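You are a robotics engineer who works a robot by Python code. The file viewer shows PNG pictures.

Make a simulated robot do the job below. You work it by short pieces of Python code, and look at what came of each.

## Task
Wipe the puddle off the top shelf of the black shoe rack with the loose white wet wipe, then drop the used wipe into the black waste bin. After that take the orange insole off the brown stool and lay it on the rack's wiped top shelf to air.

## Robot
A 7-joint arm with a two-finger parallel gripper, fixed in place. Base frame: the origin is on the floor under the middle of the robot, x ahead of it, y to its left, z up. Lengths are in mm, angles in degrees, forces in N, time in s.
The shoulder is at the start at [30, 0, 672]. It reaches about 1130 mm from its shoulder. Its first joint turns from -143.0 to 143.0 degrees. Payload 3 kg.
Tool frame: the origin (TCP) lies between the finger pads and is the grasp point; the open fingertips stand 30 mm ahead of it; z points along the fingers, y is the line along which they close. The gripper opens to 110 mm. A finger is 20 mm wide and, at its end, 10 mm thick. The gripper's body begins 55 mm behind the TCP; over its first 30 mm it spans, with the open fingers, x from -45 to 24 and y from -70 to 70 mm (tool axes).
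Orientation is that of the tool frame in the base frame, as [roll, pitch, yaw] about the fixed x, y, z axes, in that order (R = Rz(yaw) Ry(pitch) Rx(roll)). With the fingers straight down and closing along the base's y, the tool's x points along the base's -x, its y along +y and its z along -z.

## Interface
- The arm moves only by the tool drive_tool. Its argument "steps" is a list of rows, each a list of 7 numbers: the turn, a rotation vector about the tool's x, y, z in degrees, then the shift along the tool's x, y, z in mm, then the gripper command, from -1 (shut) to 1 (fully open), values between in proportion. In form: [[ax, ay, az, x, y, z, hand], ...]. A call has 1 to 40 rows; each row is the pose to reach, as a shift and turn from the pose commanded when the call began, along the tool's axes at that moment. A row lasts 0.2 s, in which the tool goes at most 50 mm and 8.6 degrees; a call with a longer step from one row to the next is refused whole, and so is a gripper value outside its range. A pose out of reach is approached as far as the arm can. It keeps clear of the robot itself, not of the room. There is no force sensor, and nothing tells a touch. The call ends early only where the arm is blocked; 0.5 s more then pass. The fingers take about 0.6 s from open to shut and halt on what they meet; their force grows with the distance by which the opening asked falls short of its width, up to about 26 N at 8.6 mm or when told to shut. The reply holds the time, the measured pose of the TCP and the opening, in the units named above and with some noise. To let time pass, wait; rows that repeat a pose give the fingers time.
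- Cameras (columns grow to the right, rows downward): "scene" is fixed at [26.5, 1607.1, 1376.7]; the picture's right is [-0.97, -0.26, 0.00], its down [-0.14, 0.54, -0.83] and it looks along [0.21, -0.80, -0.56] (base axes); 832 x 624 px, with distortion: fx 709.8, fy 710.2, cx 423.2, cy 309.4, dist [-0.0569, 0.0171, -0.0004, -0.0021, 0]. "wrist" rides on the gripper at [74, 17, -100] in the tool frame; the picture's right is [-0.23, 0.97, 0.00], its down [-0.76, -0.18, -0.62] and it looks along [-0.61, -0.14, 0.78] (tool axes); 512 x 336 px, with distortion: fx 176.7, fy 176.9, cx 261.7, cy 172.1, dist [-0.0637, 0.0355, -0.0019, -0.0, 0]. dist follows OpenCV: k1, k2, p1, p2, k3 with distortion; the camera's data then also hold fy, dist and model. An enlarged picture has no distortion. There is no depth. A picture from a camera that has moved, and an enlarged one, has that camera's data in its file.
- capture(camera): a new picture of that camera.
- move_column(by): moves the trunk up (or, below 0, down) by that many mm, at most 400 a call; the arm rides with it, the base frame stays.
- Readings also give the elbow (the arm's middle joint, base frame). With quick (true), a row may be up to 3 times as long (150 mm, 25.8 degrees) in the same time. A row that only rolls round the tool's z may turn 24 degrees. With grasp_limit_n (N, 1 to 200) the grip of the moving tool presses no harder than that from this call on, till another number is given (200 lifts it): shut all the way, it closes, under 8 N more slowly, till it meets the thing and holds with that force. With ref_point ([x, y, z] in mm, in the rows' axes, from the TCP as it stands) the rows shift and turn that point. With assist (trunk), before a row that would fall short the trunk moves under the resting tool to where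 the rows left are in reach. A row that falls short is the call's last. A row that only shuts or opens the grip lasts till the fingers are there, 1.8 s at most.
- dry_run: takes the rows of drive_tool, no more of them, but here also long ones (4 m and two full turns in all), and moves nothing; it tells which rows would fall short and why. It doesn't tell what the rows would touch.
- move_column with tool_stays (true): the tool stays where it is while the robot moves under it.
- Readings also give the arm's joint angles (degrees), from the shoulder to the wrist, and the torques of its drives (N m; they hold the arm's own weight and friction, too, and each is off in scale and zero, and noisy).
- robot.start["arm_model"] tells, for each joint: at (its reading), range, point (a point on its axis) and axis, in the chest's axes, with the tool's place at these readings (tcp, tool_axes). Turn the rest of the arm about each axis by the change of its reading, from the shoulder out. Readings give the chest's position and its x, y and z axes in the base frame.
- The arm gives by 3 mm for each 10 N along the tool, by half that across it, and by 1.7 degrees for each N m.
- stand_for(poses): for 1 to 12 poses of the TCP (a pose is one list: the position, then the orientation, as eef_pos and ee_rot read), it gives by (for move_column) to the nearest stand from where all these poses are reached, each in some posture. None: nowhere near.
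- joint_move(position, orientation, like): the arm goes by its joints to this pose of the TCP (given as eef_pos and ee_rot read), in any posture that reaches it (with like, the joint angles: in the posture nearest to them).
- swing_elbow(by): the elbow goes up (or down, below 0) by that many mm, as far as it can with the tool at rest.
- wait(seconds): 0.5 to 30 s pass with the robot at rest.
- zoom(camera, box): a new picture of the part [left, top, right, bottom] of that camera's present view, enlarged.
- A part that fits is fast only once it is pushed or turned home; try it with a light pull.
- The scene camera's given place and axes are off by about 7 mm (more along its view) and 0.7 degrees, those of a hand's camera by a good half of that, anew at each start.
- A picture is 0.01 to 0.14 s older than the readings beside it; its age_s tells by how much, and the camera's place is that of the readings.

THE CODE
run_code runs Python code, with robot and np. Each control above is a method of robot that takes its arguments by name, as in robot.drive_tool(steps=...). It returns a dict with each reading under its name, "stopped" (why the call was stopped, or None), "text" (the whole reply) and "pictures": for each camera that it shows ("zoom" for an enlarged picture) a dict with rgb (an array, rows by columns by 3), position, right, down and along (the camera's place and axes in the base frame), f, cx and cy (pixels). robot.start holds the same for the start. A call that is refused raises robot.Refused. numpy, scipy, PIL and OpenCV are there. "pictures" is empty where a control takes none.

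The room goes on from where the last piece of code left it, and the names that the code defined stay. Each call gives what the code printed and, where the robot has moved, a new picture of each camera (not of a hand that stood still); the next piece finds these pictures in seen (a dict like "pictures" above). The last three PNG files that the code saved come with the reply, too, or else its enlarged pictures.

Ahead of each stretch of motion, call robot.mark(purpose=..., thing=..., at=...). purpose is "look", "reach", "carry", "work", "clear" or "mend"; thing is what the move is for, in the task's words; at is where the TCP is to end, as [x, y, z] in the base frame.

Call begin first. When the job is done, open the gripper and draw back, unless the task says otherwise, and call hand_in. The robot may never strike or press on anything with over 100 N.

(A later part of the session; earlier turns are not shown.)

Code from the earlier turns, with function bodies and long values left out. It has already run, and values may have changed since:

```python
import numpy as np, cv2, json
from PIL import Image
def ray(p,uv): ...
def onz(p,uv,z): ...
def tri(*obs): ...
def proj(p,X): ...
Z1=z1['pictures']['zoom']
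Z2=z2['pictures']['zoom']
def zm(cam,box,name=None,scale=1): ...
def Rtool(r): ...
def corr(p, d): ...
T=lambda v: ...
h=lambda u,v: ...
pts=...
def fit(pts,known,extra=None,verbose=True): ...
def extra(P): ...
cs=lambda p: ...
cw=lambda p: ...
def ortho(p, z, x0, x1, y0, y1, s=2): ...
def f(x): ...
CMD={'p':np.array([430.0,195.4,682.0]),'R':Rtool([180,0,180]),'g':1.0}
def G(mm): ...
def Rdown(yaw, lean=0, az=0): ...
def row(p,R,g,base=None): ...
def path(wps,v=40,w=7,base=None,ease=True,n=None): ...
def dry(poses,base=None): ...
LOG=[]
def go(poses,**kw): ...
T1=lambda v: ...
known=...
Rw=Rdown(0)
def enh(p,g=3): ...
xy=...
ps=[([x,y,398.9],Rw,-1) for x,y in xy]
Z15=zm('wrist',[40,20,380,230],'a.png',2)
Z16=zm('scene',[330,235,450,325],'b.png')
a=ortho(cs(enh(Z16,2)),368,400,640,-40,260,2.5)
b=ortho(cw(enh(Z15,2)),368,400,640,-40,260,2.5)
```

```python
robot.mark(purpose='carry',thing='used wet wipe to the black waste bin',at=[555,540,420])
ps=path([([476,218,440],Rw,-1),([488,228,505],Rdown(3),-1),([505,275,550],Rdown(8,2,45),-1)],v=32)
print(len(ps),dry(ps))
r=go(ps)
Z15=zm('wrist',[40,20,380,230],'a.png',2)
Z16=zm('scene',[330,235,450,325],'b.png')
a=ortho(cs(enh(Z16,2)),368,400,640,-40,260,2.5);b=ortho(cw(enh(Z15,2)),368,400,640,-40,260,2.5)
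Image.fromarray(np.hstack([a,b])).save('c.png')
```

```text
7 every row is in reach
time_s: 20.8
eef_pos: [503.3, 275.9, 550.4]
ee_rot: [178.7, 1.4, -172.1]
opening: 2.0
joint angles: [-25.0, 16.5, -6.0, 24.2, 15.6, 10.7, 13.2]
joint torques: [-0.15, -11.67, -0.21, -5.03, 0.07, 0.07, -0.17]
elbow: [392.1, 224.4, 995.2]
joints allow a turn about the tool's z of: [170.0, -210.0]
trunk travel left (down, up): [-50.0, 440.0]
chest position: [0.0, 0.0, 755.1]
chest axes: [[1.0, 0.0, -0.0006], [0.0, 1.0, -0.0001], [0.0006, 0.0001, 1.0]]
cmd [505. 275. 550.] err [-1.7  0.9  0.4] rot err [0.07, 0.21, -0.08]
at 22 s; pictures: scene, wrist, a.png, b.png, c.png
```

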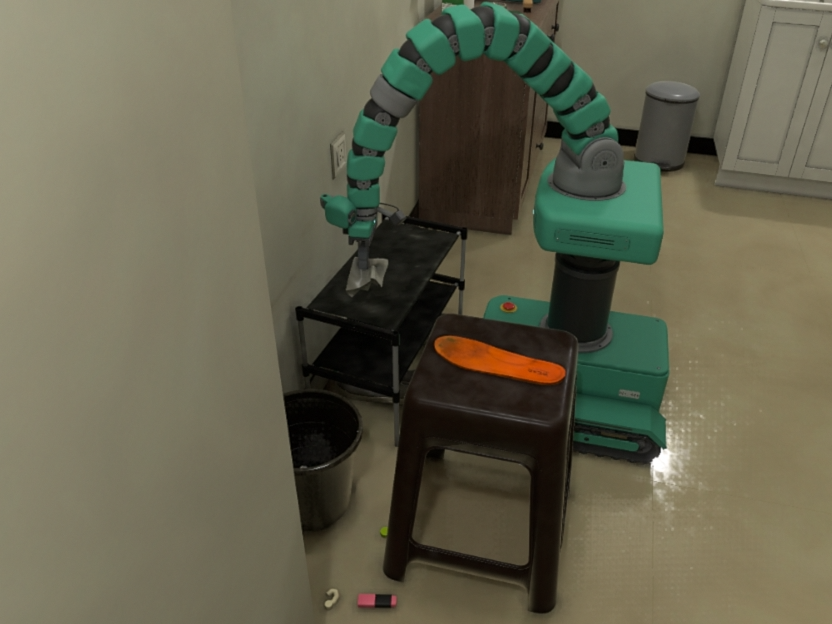

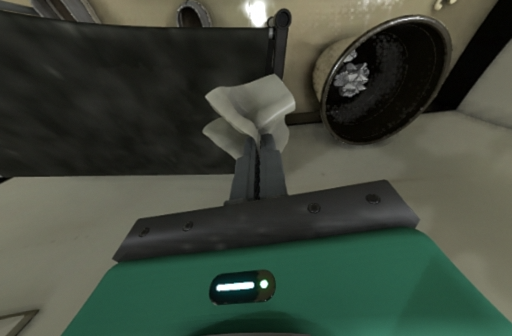

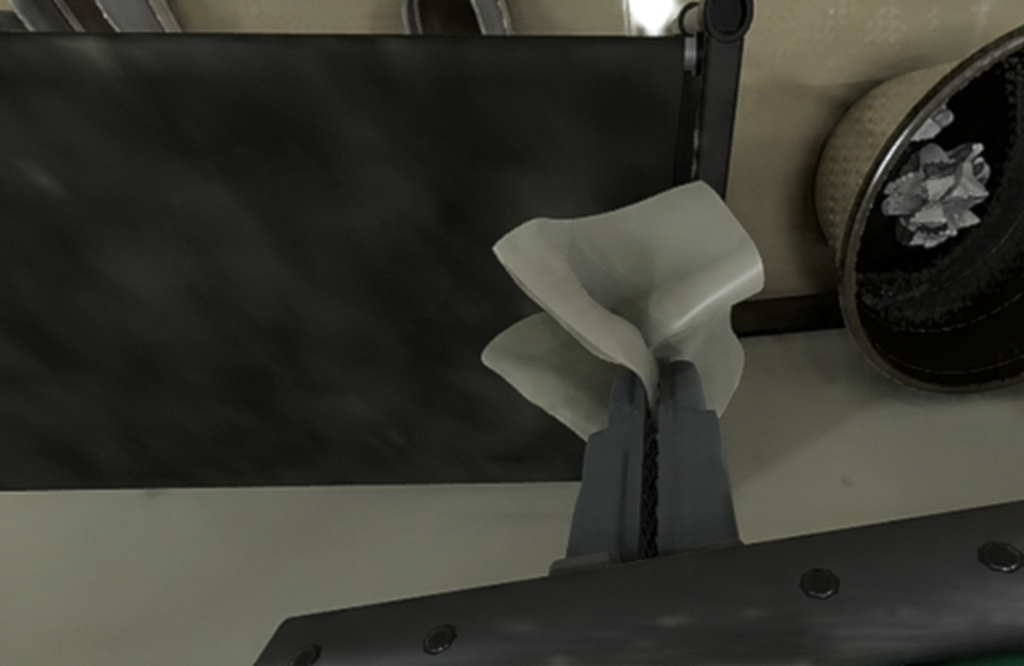

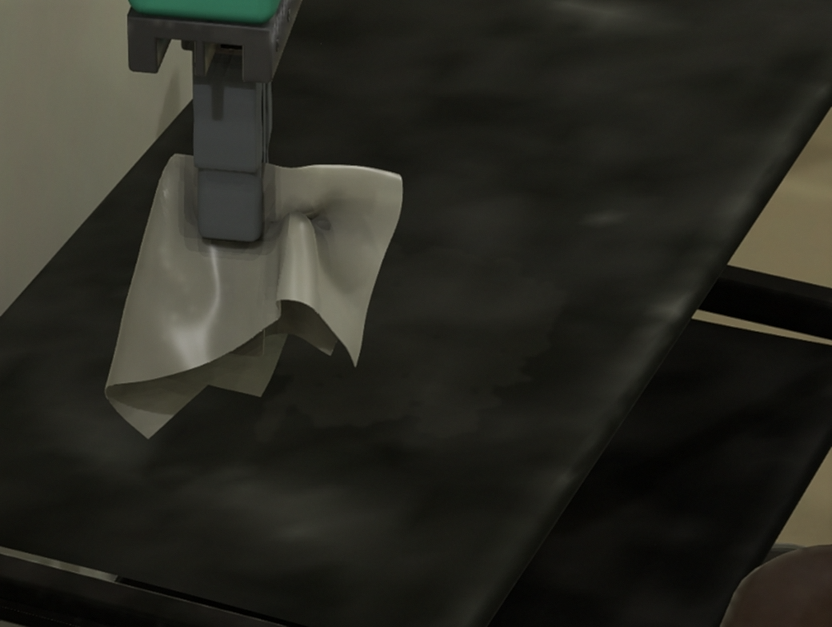

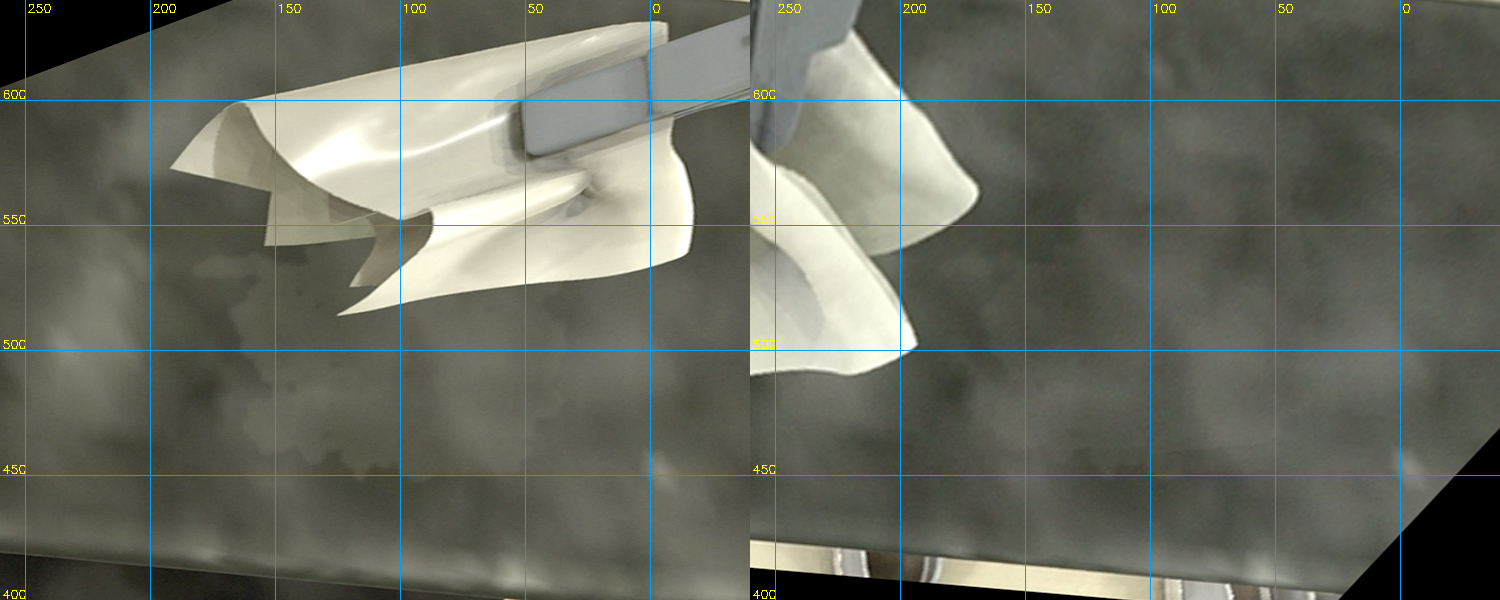

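```python
def avgz(cam,box,n=6):
    L=[robot.zoom(camera=cam,box=box)['pictures']['zoom'] for _ in range(n)]
    q=dict(L[0]);q['rgb']=np.mean([l['rgb'].astype(np.float32) for l in L],0).astype(np.float32);return q
def orth_raw(p,z,x0,x1,y0,y1,s=2.5):
    xs=np.arange(x1,x0,-1/s);ys=np.arange(y1,y0,-1/s);XX,YY=np.meshgrid(xs,ys,indexing='ij')
    uv=proj(p,np.stack([XX.ravel(),YY.ravel(),np.full(XX.size,z)],1)).astype(np.float32)
    return cv2.remap(p['rgb'].astype(np.float32).mean(2),uv[:,0].reshape(XX.shape),uv[:,1].reshape(XX.shape),cv2.INTER_LINEAR)
A=avgz('scene',[330,235,450,325],4)
now=orth_raw(cs(A),368,410,630,-40,260);st=orth_raw(cs(Z1),368,410,630,-40,260)
d=cv2.GaussianBlur(now-st,(0,0),1.5)
im=np.hstack([np.clip((now-15)*7,0,255),np.clip(128+d*12,0,255)]).astype(np.uint8)
Image.fromarray(im).save('a.png')
import os;print(sorted(os.listdir('.')))
```

```text
['.link', '.mark', '.new', '.shown', 'a.png', 'b.png', 'c.png', 'now.json', 'pics', 'printed.txt', 'w0.png', 'z7.png']
at 22 s; pictures: a.png
```

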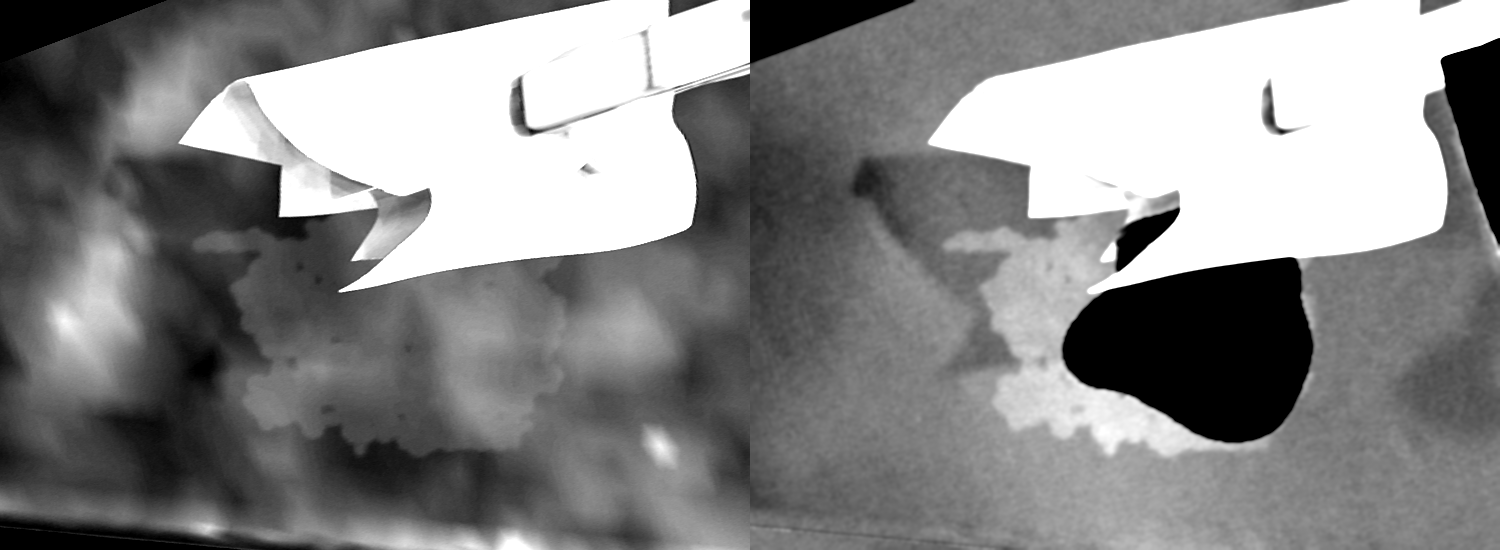

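```python
Rb=Rdown(10,12,45)
ps=path([([535,420,525],Rdown(10,7,45),-1),([556,520,450],Rdown(10,11,45),-1),([560,542,370],Rb,-1)],v=36)
t=dry(ps);print(len(ps),t)
if t.startswith('every'):
    robot.mark(purpose='carry',thing='used wet wipe to the black waste bin',at=[560,542,370])
    r=go(ps)
    Z16=zm('scene',[255,280,435,500],'b.png')
```

```text
12 every row is in reach
time_s: 24.6
eef_pos: [559.3, 542.8, 371.3]
ee_rot: [173.1, 9.9, -170.5]
opening: 2.0
joint angles: [-29.7, 33.3, -10.9, 4.8, -6.3, 16.6, 44.3]
joint torques: [-0.19, -14.13, -1.3, -4.48, -0.01, -0.64, -0.1]
elbow: [403.8, 352.2, 740.9]
joints allow a turn about the tool's z of: [140.0, -220.0]
trunk travel left (down, up): [-50.0, 440.0]
chest position: [0.0, 0.1, 755.1]
chest axes: [[1.0, 0.0, -0.0006], [0.0, 1.0, -0.0001], [0.0006, 0.0001, 1.0]]
cmd [560. 542. 370.] err [-0.7  0.8  1.3] rot err [-0.03, -0.1, 0.09]
at 25 s; pictures: scene, wrist, b.png
```

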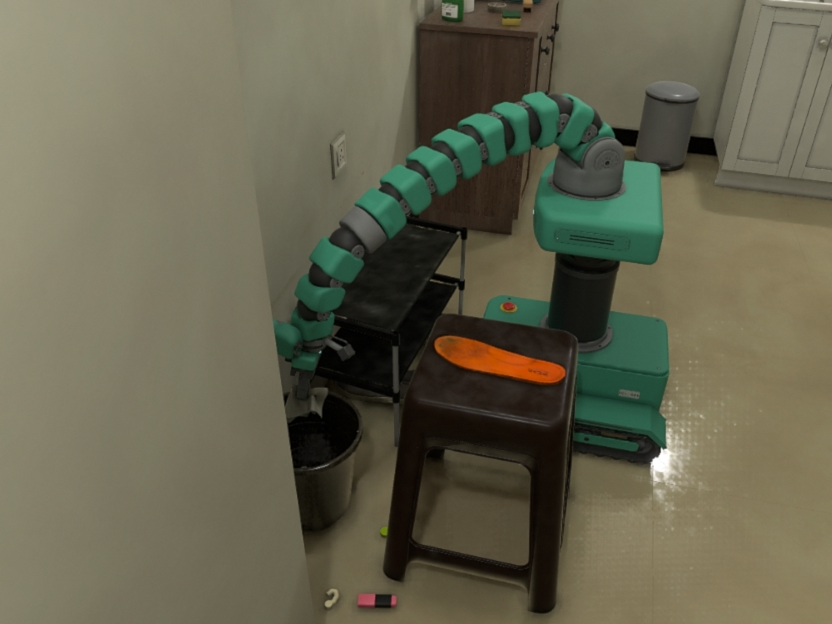

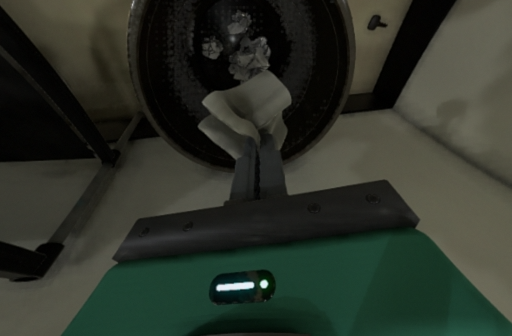

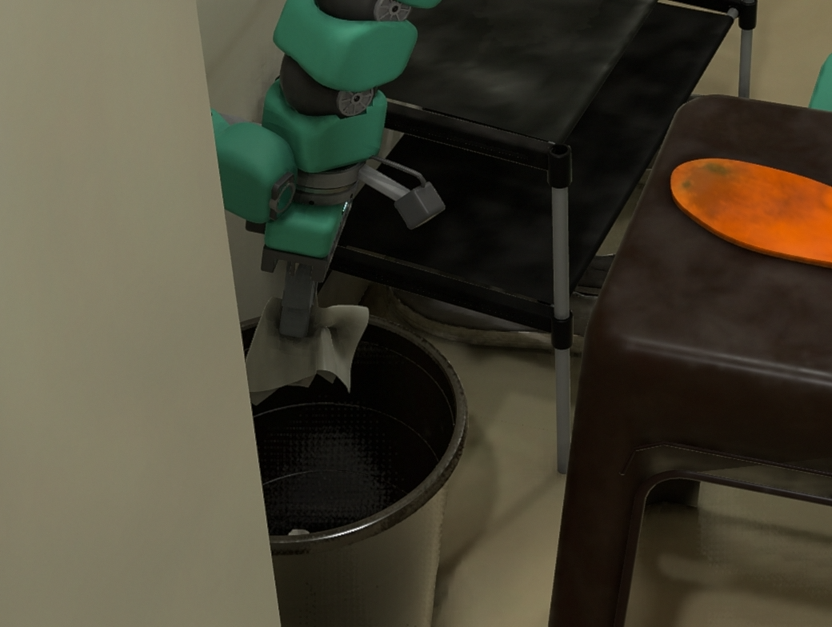

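```python
robot.mark(purpose='clear',thing='used wet wipe, dropped into the black waste bin',at=[560,542,370])
r=go([(CMD['p'],CMD['R'],G(96))]*3)
Z15=zm('wrist',[110,0,380,180],'a.png',2)
Z16=zm('scene',[255,340,415,540],'b.png')
```

```text
time_s: 26.7
eef_pos: [559.6, 544.9, 370.9]
ee_rot: [173.0, 9.7, -170.4]
opening: 96.6
joint angles: [-29.7, 33.4, -10.9, 4.6, -6.3, 16.9, 44.2]
joint torques: [0.18, -14.55, -1.44, -7.39, 0.01, -0.38, -0.12]
elbow: [405.4, 354.0, 739.5]
joints allow a turn about the tool's z of: [140.0, -220.0]
trunk travel left (down, up): [-50.0, 440.0]
chest position: [0.0, 0.1, 755.1]
chest axes: [[1.0, 0.0, -0.0006], [0.0, 1.0, -0.0001], [0.0006, 0.0001, 1.0]]
cmd [560. 542. 370.] err [-0.4  2.9  0.9] rot err [0.03, 0.11, 0.21]
at 27 s; pictures: scene, wrist, a.png, b.png
```

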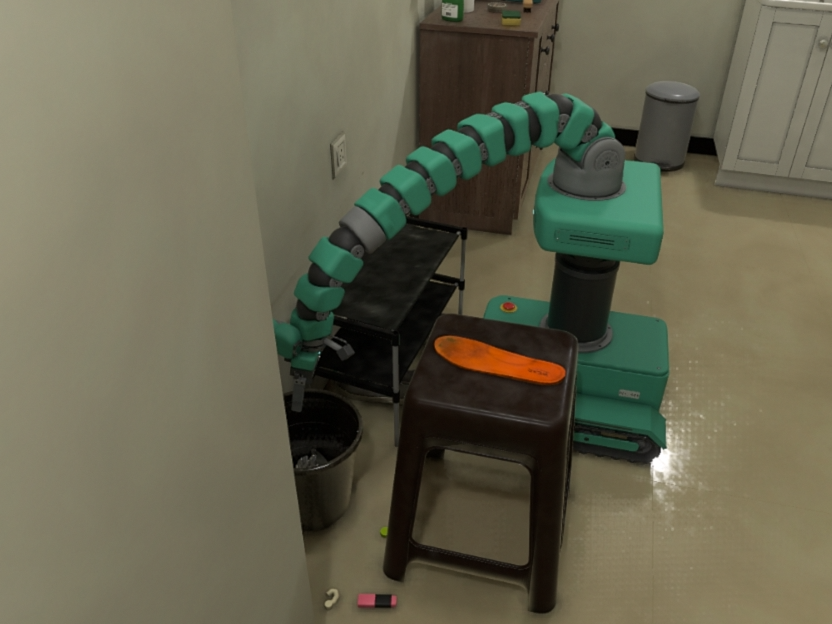

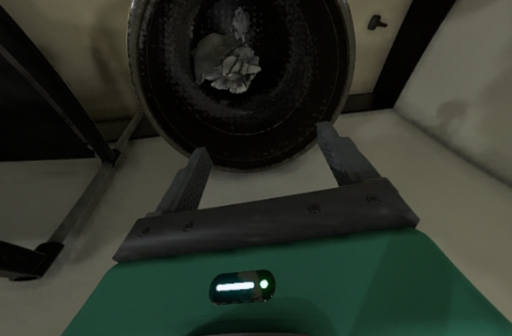

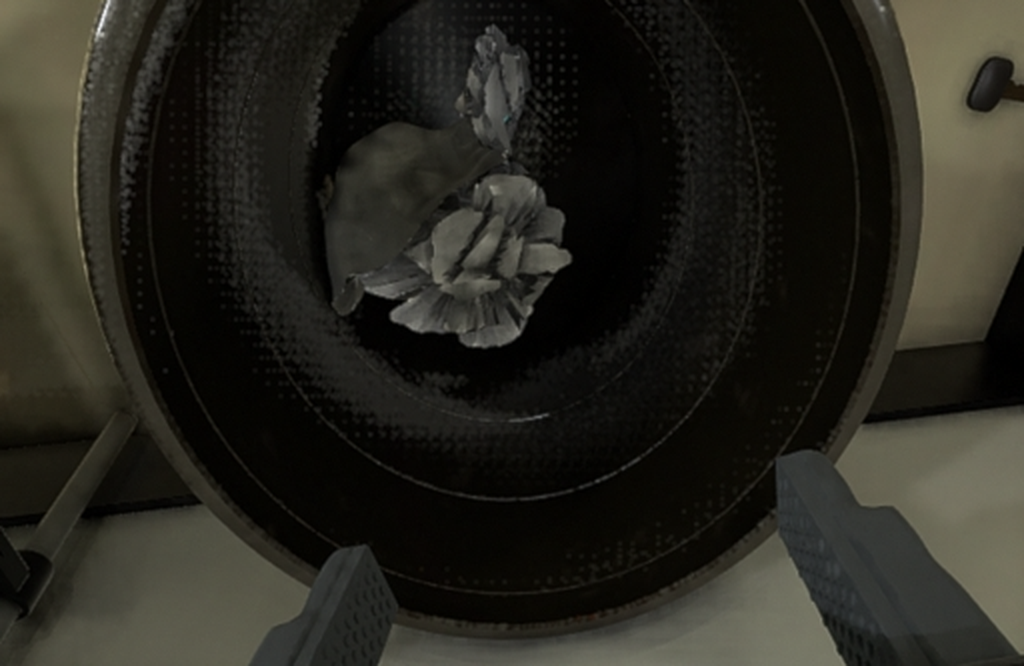

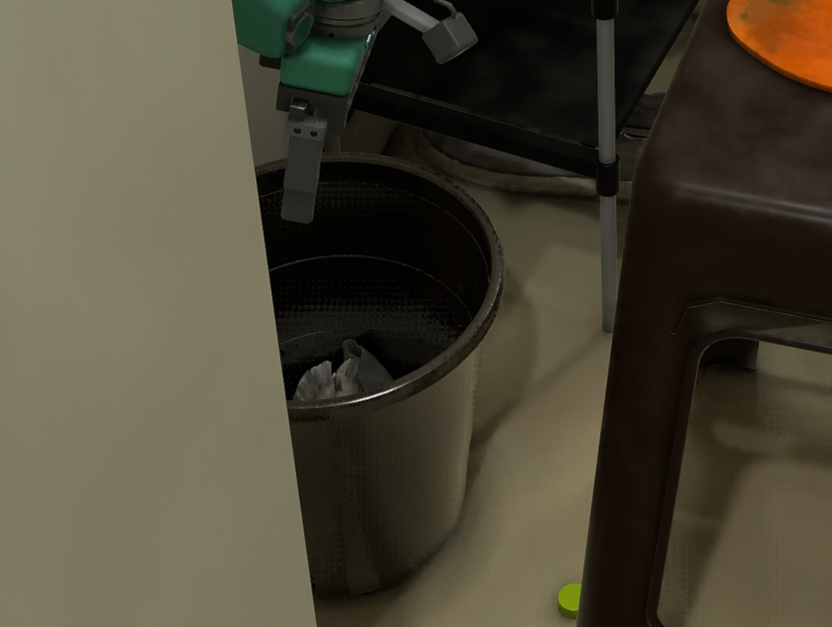

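```python
def omask(p):
    hsv=cv2.cvtColor(p['rgb'].astype(np.uint8),cv2.COLOR_RGB2HSV)
    m=((hsv[...,1]>150)&(hsv[...,2]>70)&(hsv[...,0]<30)&(hsv[...,0]>4)).astype(np.uint8)
    m=cv2.morphologyEx(m,cv2.MORPH_CLOSE,np.ones((5,5),np.uint8))
    c=max(cv2.findContours(m,cv2.RETR_EXTERNAL,cv2.CHAIN_APPROX_NONE)[0],key=cv2.contourArea)
    return c[:,0,:].astype(float)
cS=omask(Z2)
def outline(p,c,z): return np.array([onz(p,uv,z)[:2] for uv in c[::3]])
def stats(o):
    M=cv2.moments(o.astype(np.float32));c=np.array([M['m10'],M['m01']])/M['m00']
    a=0.5*np.degrees(np.arctan2(2*M['mu11'],M['mu20']-M['mu02']));return c,a
for z in (470,490): 
    o=outline(cs(Z2),cS,z);print(z,stats(o),o.min(0),o.max(0))
Ri=Rdown(-4)
ps=path([([535,535,470],Rdown(8,9,45),G(96)),([430,520,585],Rdown(4,3,45),G(98)),([280,505,612],Rdown(-1),G(100)),([160,495,590],Ri,G(100))],v=42)
t=dry(ps);print(len(ps),t)
if t.startswith('every'):
    robot.mark(purpose='reach',thing='orange insole',at=[160,495,515])
    r=go(ps)
    Z20=zm('scene',[410,280,590,415],'b.png')
```

```text
470 (array([160.4, 474.1]), np.float64(-9.259578665461122)) [ 18. 415.] [294.7 525.7]
490 (array([157.5, 499.2]), np.float64(-9.259578342194184)) [ 18.2 441.4] [288.8 549.6]
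15 every row is in reach
time_s: 30.3
eef_pos: [158.9, 495.6, 591.3]
ee_rot: [-179.9, -0.2, 176.2]
opening: 99.5
joint angles: [-63.4, 13.3, -16.7, 25.5, 40.8, 13.5, 56.9]
joint torques: [-0.02, -10.46, 2.09, -4.22, -0.03, -0.1, -0.2]
elbow: [80.3, 385.5, 1024.2]
joints allow a turn about the tool's z of: [120.0, -280.0]
trunk travel left (down, up): [-50.0, 440.0]
chest position: [-0.4, 0.1, 755.1]
chest axes: [[1.0, 0.0, -0.0002], [0.0, 1.0, -0.0001], [0.0002, 0.0001, 1.0]]
cmd [160. 495. 590.] err [-1.1  0.6  1.3] rot err [-0.09, 0.21, 0.2]
at 30 s; pictures: scene, wrist, b.png
```

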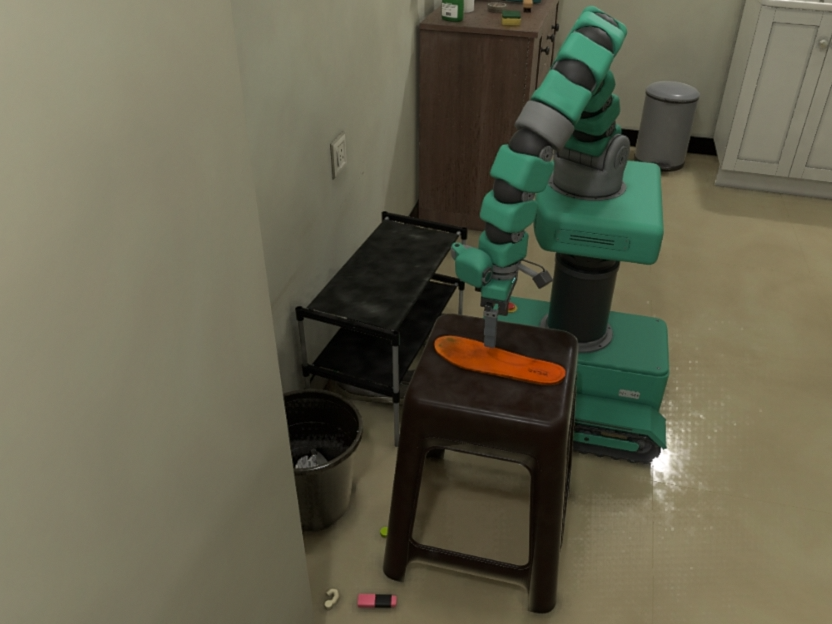

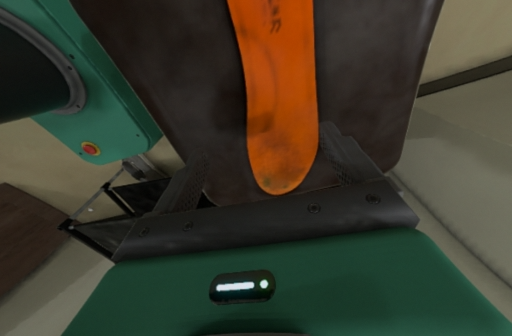

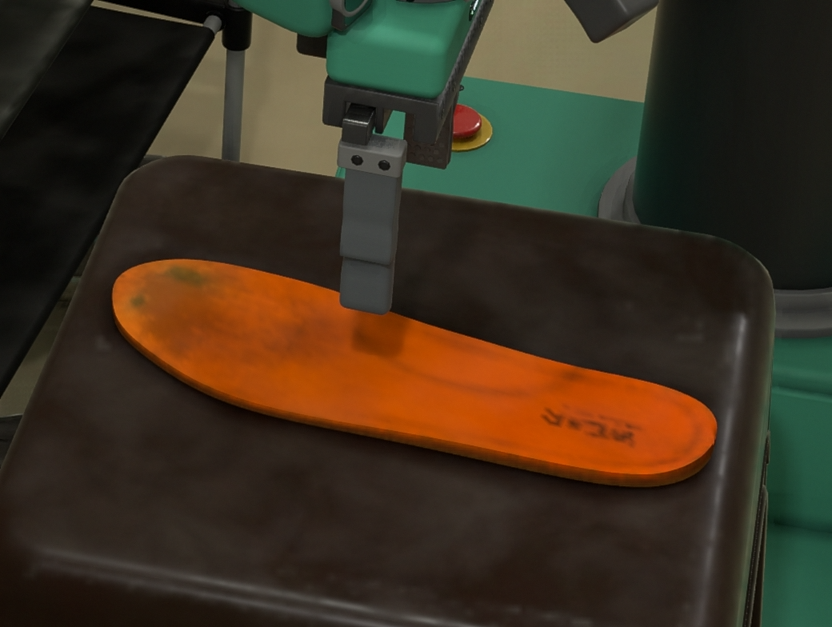

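```python
W2=seen['wrist']
Z21=zm('wrist',[170,0,380,205],'a.png',2)
cW=omask(Z21);cS=omask(Z2)
hh,ww=Z21['rgb'].shape[:2];print(hh,ww)
cW=cW[(cW[:,1]>3)]
from scipy.spatial import cKDTree
for z in np.arange(462,500,3.):
    a=np.array([onz(cs(Z2),uv,z)[:2] for uv in cS]);b=np.array([onz(cw(Z21),uv,z)[:2] for uv in cW[::3]])
    d,_=cKDTree(a).query(b);print(z,round(d.mean(),2))
r2=LOG[-1][1];t2=np.array(r2['eef_pos']);R2=Rtool(r2['ee_rot'])
print(proj(cs(Z20),t2+R2@[0,59.7,30]),proj(cs(Z20),t2+R2@[0,49.7,30]))
Z22=zm('scene',[500,350,580,400],'b.png')
```

```text
333 512
462.0 42.04
465.0 40.82
468.0 39.35
471.0 37.64
474.0 35.66
477.0 32.81
480.0 29.16
483.0 25.5
486.0 21.83
489.0 18.18
492.0 14.53
495.0 10.89
498.0 7.26
[[368.6 315. ]] [[374.4 300.8]]
at 30 s; pictures: a.png, b.png
```

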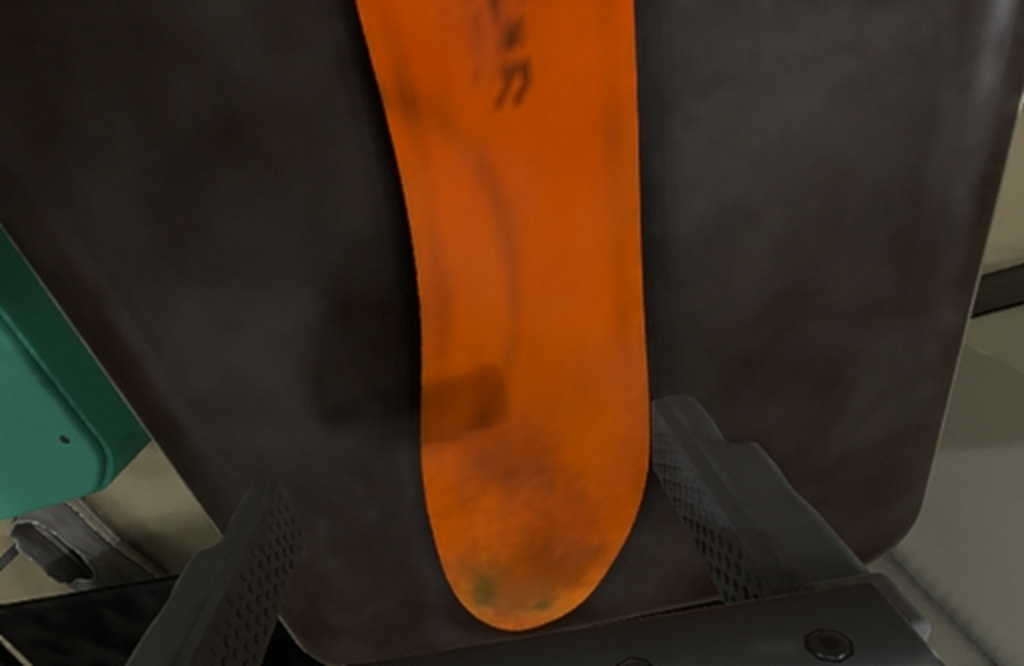

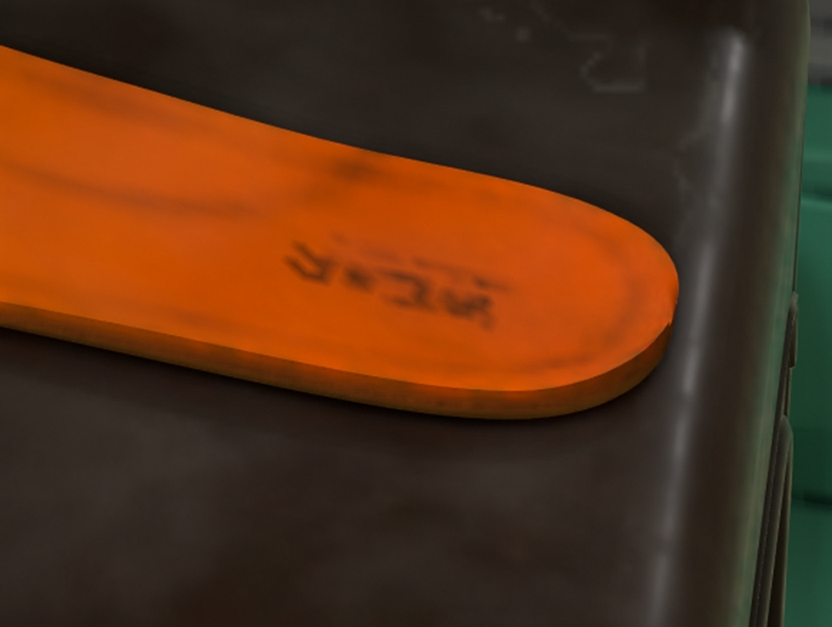

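```python
known+=[('s',Z20,(366,313),2.5,t2+R2@[0,59.7,30])]
pts['spot1']=[('s',Z20,(184,274),3),('w',Z21,h(483,586),1.5)]
pts['spot2']=[('s',Z20,(138,302),2),('w',Z21,h(543,604),1.5)]
pts['R1']=[('s',Z22,(286,260),4),('w',Z21,h(518,107),1.5)]
pts['R2']=[('s',Z22,(294,245),4),('w',Z21,h(497,107),1.5)]
dS,dW,P=fit(pts,known,extra)
for z in np.arange(498,510,1.):
    a=np.array([onz(cs(Z2),uv,z)[:2] for uv in cS]);b=np.array([onz(cw(Z21),uv,z)[:2] for uv in cW[::3]])
    d,_=cKDTree(a).query(b);print(z,round(d.mean(),2))
# thickness at the near edge
for p,top,bot in ((Z22,(500,391),(500,419)),(Z22,(100,322),(100,347)),(Z20,(400,433),(400,443)),(Z20,(250,403),(250,411))):
    X=onz(cs(p),top,505);print(X,(bot[1]-top[1])/(proj(cs(p),X-[0,0,1])[0,1]-proj(cs(p),X)[0,1]))
a=ortho(cs(Z20),504,0,320,420,620,2.5);b=ortho(cw(W2),504,0,320,420,620,2.5)
Image.fromarray(np.hstack([a,b])).save('a.png')
```

```text
s [-0.64, 0.61, -0.23, -0.38, 5.03, 1.13] w [-0.19, 0.22, -0.06, -0.44, 2.62, -3.94] cost 10.00760494185025
hook [427.5 809.5  10.8] [2.5 2.3 2.3]
cap [365.6 596.    9.8] [2.3 2.2 2.2]
foot [421.  314.   -0.3] [2.  2.  1.8]
pNp [420.  313.6 374.7] [1.1 1.2 1.2]
pWp [680.  277.5 374.6] [1.6 1.6 1.3]
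pNm [ 368.9 -241.2  374.7] [1.5 3.6 1.4]
pWm [ 628.4 -278.1  374.4] [1.5 1.6 1.3]
w1 [ 475.4 -179.9  367.5] [0.8 1.1 1.7]
w2 [443.3 -77.2 367.6] [0.7 0.7 1.2]
fWp [667.3 262.5 367. ] [1.8 1.7 1.7]
fWm [ 619.9 -248.3  366.9] [1.6 1.9 1.7]
pud1 [485.4 133.  366.8] [2.1 2.8 2.3]
spot1 [254.3 474.6 502.1] [1.7 1.7 2.4]
spot2 [270.1 499.5 503.4] [1.2 1.5 1.7]
R1 [ 89.2 531.2 503.5] [0.8 1.  1.6]
R2 [ 88.  525.9 503.1] [0.8 1.  1.6]
[-1.1  1.  -0.4 -0.1  1.   0.1 -0.6  0.6 -0.2 -0.1  0.9 -1.3 -0.9 -0.5
 -0.3 -0.2 -0.  -0.4  0.3  0.1 -0.1 -0.1 -0.2  0.6  0.3  0.2  0.3 -1.
  0.4 -0.2 -0.6 -0.5  0.2 -0.4 -0.1 -0.1  0.  -0.2 -0.  -0.2  0.2 -0.
  0.2 -0.3 -0.  -0.6 -0.1  0.3 -0.1  0.2  0.2  0.1  0.1  0.5 -0.   0.3
 -0.5  0.5  0.5 -0.1 -0.5  0.7  0.2  0.3 -0.  -0.1  0.2  0.1 -0.  -0.1
 -0.2 -0.  -0.1 -0.2 -0.  -0.   0.   0.1 -0.   0.  -0.3 -0.5  0.1 -0.4
  0.  -0.3  0.4  0.   0.2  0.4  0.7  1.2 -0.2  1.6  0.2  0.2 -0.1  0.5
 -0.4 -0.1 -0.1 -0.3  0.2  0.   0.1  0.1  0.2 -0.   0.1 -0.2 -0.2 -0.5
 -0.7  0.  -0.   0.5  0.2]
498.0 6.0
499.0 4.81
500.0 3.63
501.0 2.79
502.0 2.7
503.0 2.79
504.0 3.0
505.0 3.45
506.0 4.0
507.0 4.74
508.0 5.74
509.0 6.91
[ 46.1 560.3 505. ] 6.66982589924577
[119.6 559.9 505. ] 5.980611814929789
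[144.3 559.6 505. ] 5.373403904363238
[208.4 556.6 505. ] 4.3180613886295545
at 30 s; pictures: a.png
```

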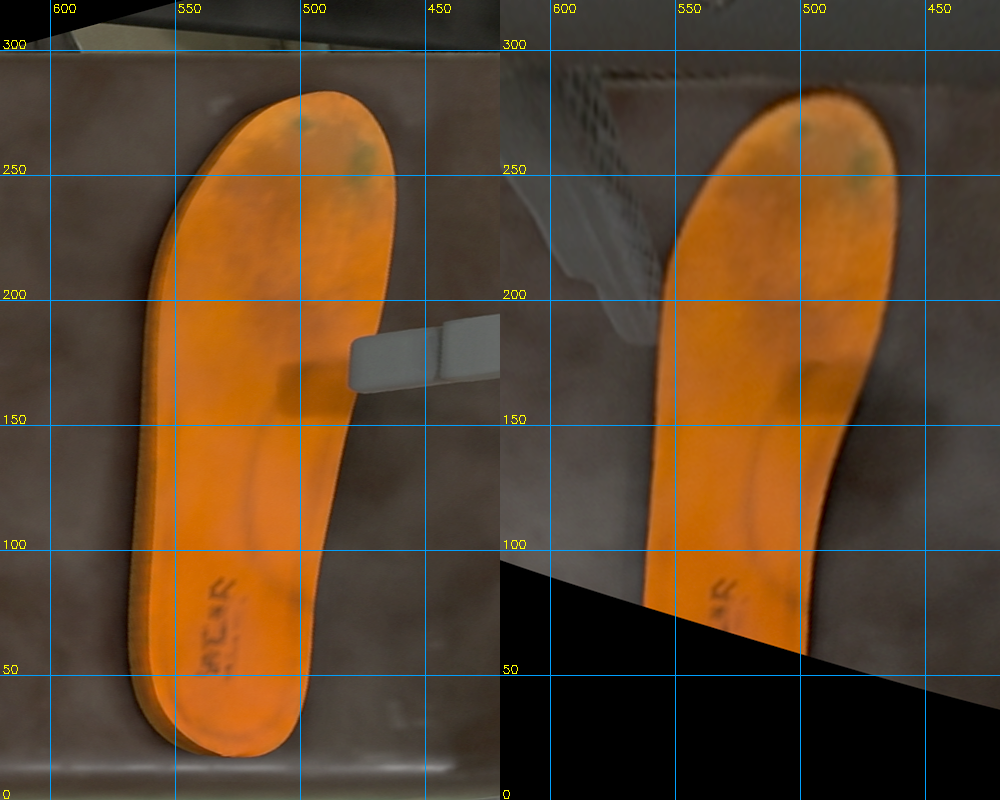

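```python
Ri=Rdown(-7)
robot.mark(purpose='reach',thing='orange insole',at=[138,522,530])
ps=[([154,503,584],Rdown(-5),G(99)),([143,517,569],Rdown(-6.3),G(97)),([139,521.5,551],Ri,G(94)),([138.5,522,538],Ri,G(94)),([138.5,522,532],Ri,G(94)),([138.5,522,530],Ri,G(94))]
r=go(ps)
Z23=zm('wrist',[165,60,385,210],'a.png',2)
Z24=zm('scene',[455,325,545,395],'b.png')
```

```text
time_s: 32.0
eef_pos: [137.3, 522.1, 530.2]
ee_rot: [-179.9, -0.1, 173.1]
opening: 93.6
joint angles: [-62.7, 16.4, -19.2, 23.7, 42.4, 12.4, 64.7]
joint torques: [-0.09, -11.3, 2.09, -4.11, 0.03, -0.01, -0.12]
elbow: [68.2, 413.6, 968.9]
joints allow a turn about the tool's z of: [110.0, -280.0]
trunk travel left (down, up): [-50.0, 440.0]
chest position: [-0.4, 0.1, 755.1]
chest axes: [[1.0, 0.0, -0.0002], [0.0, 1.0, -0.0001], [0.0002, 0.0001, 1.0]]
cmd [138.5 522.  530. ] err [-1.2  0.1  0.2] rot err [-0.09, 0.11, 0.1]
at 32 s; pictures: scene, wrist, a.png, b.png
```

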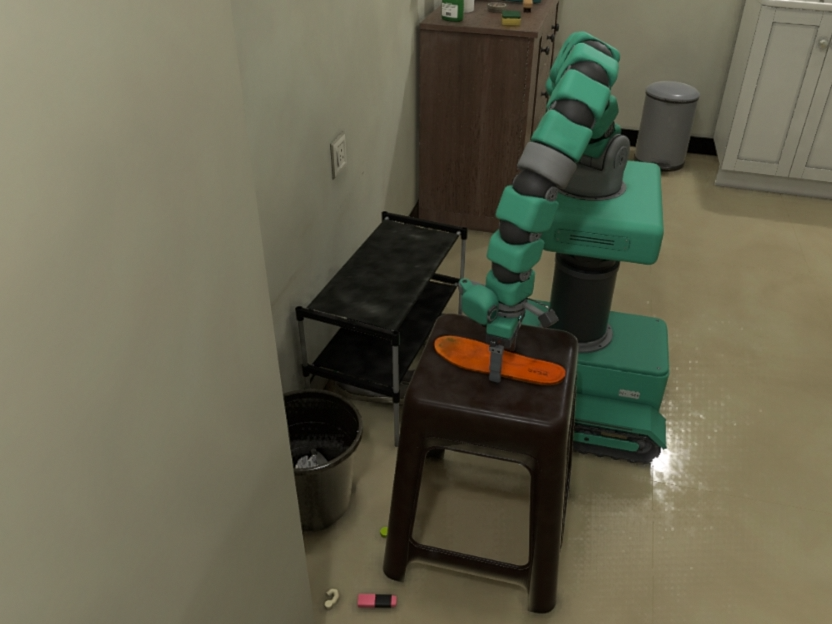

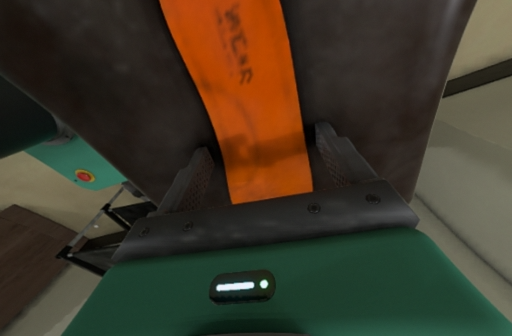

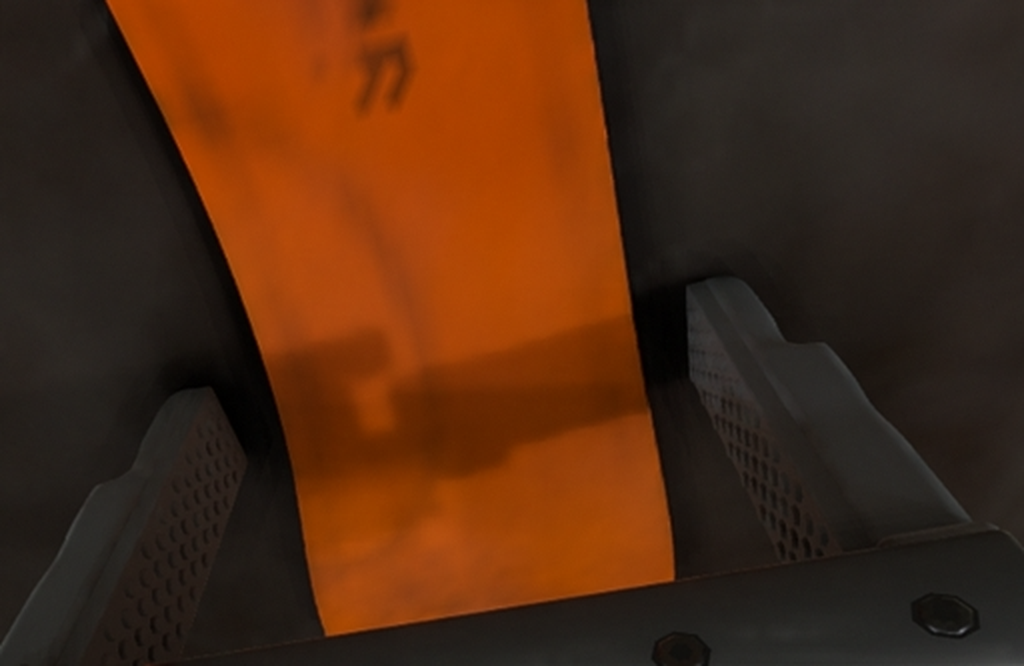

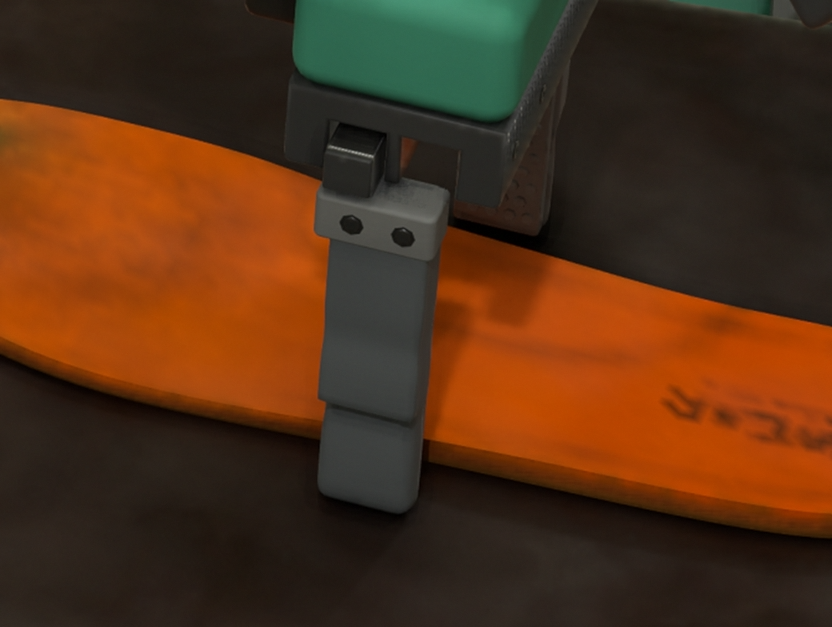

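```python
r3=LOG[-1][1];t3=np.array(r3['eef_pos']);R3=Rtool(r3['ee_rot'])
known+=[('s',Z24,(364,508),3,t3+R3@[0,56.8,30]),('w',Z23,h(686,285),3,t3+R3@[10,46.8,30]),('w',Z23,h(212,386),3,t3+R3@[10,-46.8,30])]
pts['R1'].append(('w',Z23,h(392,107),1.5));pts['R2'].append(('w',Z23,h(361,109),1.5))
dS,dW,P=fit(pts,known,extra,verbose=False);print(dS,dW,P['R1'],P['R2'],P['spot2'],P['fWm'])
c3=omask(Z23);H3,W3=Z23['rgb'].shape[:2];c3=c3[(c3[:,1]>5)&(c3[:,1]<280)]
far=cS
for z in np.arange(499,508,1.):
    a=np.array([onz(cs(Z2),uv,z)[:2] for uv in cS]);b=np.array([onz(cw(Z23),uv,z)[:2] for uv in c3[c3[:,0]<200][::3]])
    d,_=cKDTree(a).query(b);print(z,round(d.mean(),2))
print('near edge, top:',[tri((cs(Z24),uv),(cw(Z23),h(*w))) for uv,w in [((470,446),(636,330))]])
e=np.array([onz(cw(Z23),h(*w),503.5) for w in [(588,10),(610,150),(630,290),(650,420),(672,560)]]);print(e)
for z in (502,503,504,505): print(z,onz(cs(Z24),(470,446),z))
for z in (497,498,499): print(z,onz(cs(Z24),(470,467),z))
```

```text
[-0.6  0.6 -0.3 -0.5  5.2  0.4] [-0.2  0.2 -0.1 -0.8  2.  -4.5] [ 88.5 531.  504. ] [ 87.2 526.1 503.7] [269.3 499.4 503.4] [ 619.5 -249.   366.5]
499.0 7.63
500.0 6.74
501.0 5.86
502.0 4.97
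503.0 4.09
504.0 3.21
505.0 2.35
506.0 1.58
507.0 0.94
near edge, top: [(array([130. , 560.1, 510.3]), [5.4, 5.4])]
[[ 86.6 562.9 503.5]
 [106.6 561.7 503.5]
 [131.4 559.8 503.5]
 [160.6 557.9 503.5]
 [201.5 555.4 503.5]]
502 [126.1 554.6 502. ]
503 [126.  555.8 503. ]
504 [125.9 557.  504. ]
505 [125.7 558.2 505. ]
497 [125.6 555.5 497. ]
498 [125.4 556.7 498. ]
499 [125.3 557.9 499. ]
at 32 s; pictures: none, as the robot has not moved
```

```python
pg=[138.5,522.3,529.0]
r=go([(pg,Ri,G(84)),(pg,Ri,-1),(pg,Ri,-1)],grasp_limit_n=10)
Z23=zm('wrist',[165,60,385,210],'a.png',2)
Z24=zm('scene',[420,310,580,420],'b.png')
```

```text
time_s: 34.3
eef_pos: [138.2, 524.7, 530.0]
ee_rot: [180.0, -0.1, 173.2]
opening: 65.0
joint angles: [-62.8, 16.5, -19.3, 23.7, 42.4, 12.3, 64.7]
joint torques: [0.36, -9.99, 1.88, -2.2, 0.0, -0.47, -0.14]
elbow: [68.6, 415.7, 970.3]
joints allow a turn about the tool's z of: [110.0, -280.0]
trunk travel left (down, up): [-50.0, 440.0]
chest position: [-0.4, 0.0, 755.1]
chest axes: [[1.0, 0.0, -0.0001], [0.0, 1.0, 0.0], [0.0001, 0.0, 1.0]]
cmd [138.5 522.3 529. ] err [-0.3  2.4  1. ] rot err [0.01, 0.1, 0.2]
at 34 s; pictures: scene, wrist, a.png, b.png
```

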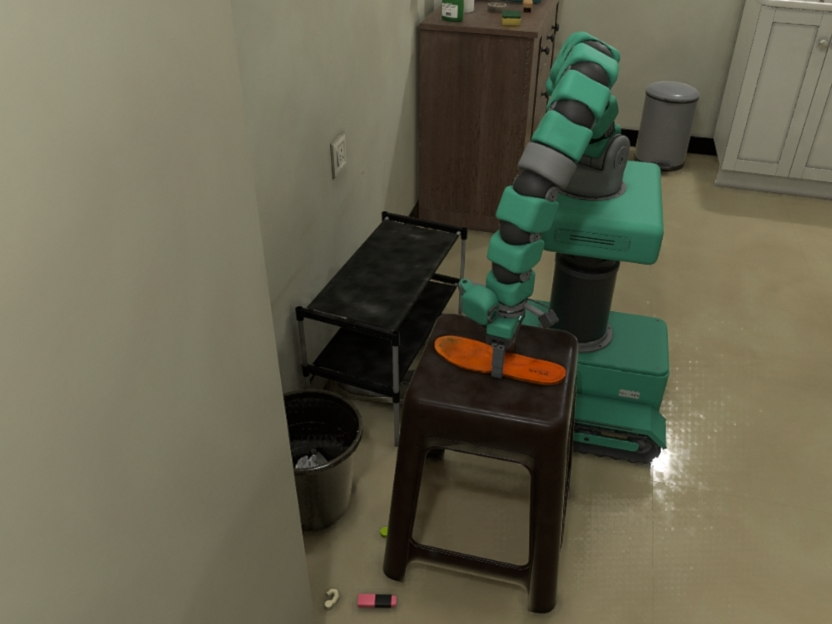

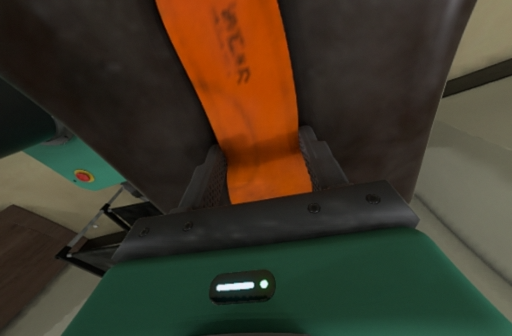

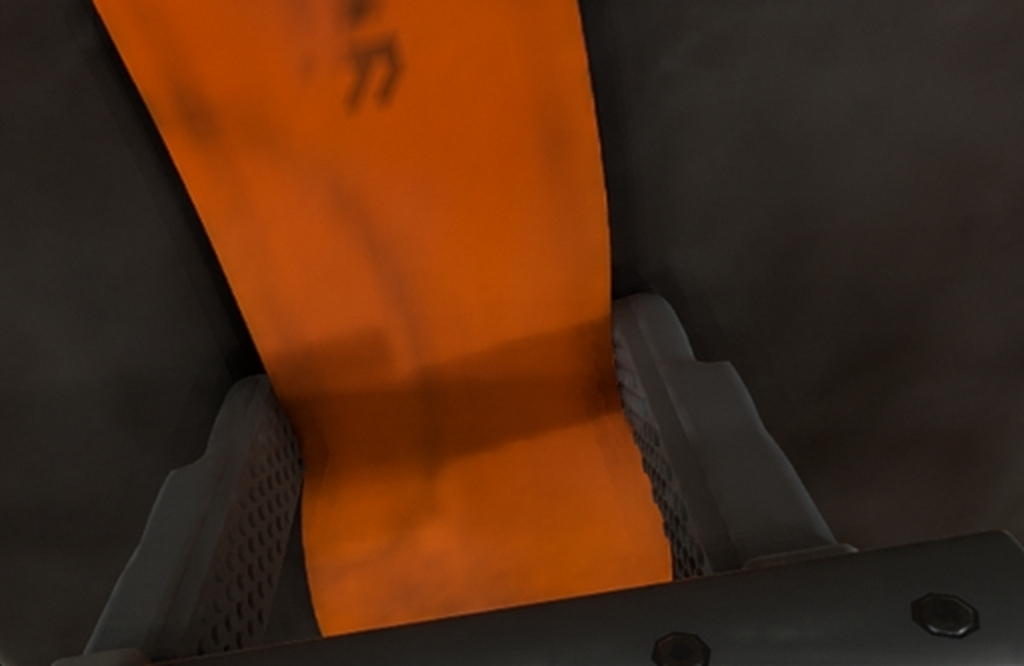

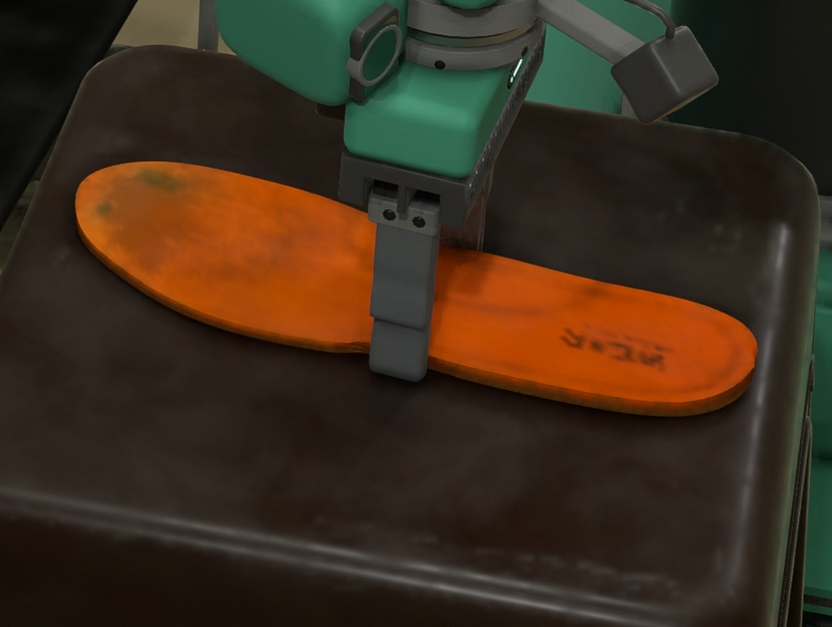

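```python
robot.mark(purpose='carry',thing='orange insole to the wiped top shelf',at=[515,40,401])
r=go([([138.5,522.5,534],Ri,-1),([138.5,522.5,545],Ri,-1),([139,522,562],Ri,-1),([141,520,580],Ri,-1),([144,517,592],Ri,-1)])
Z23=zm('wrist',[140,0,400,210],'a.png',2)
Z24=zm('scene',[415,285,585,415],'b.png')
```

```text
time_s: 35.8
eef_pos: [143.1, 518.1, 592.9]
ee_rot: [-179.9, 0.1, 173.2]
opening: 55.3
joint angles: [-62.3, 13.8, -19.2, 23.9, 41.7, 14.8, 64.4]
joint torques: [-0.5, -11.25, 2.2, -7.59, 0.2, 0.2, -0.15]
elbow: [62.4, 393.2, 1018.4]
joints allow a turn about the tool's z of: [110.0, -280.0]
trunk travel left (down, up): [-50.0, 440.0]
chest position: [-0.4, 0.1, 755.1]
chest axes: [[1.0, 0.0, -0.0002], [0.0, 1.0, -0.0001], [0.0002, 0.0001, 1.0]]
cmd [144. 517. 592.] err [-0.9  1.1  0.9] rot err [-0.11, -0.09, 0.2]
at 37 s; pictures: scene, wrist, a.png, b.png
```

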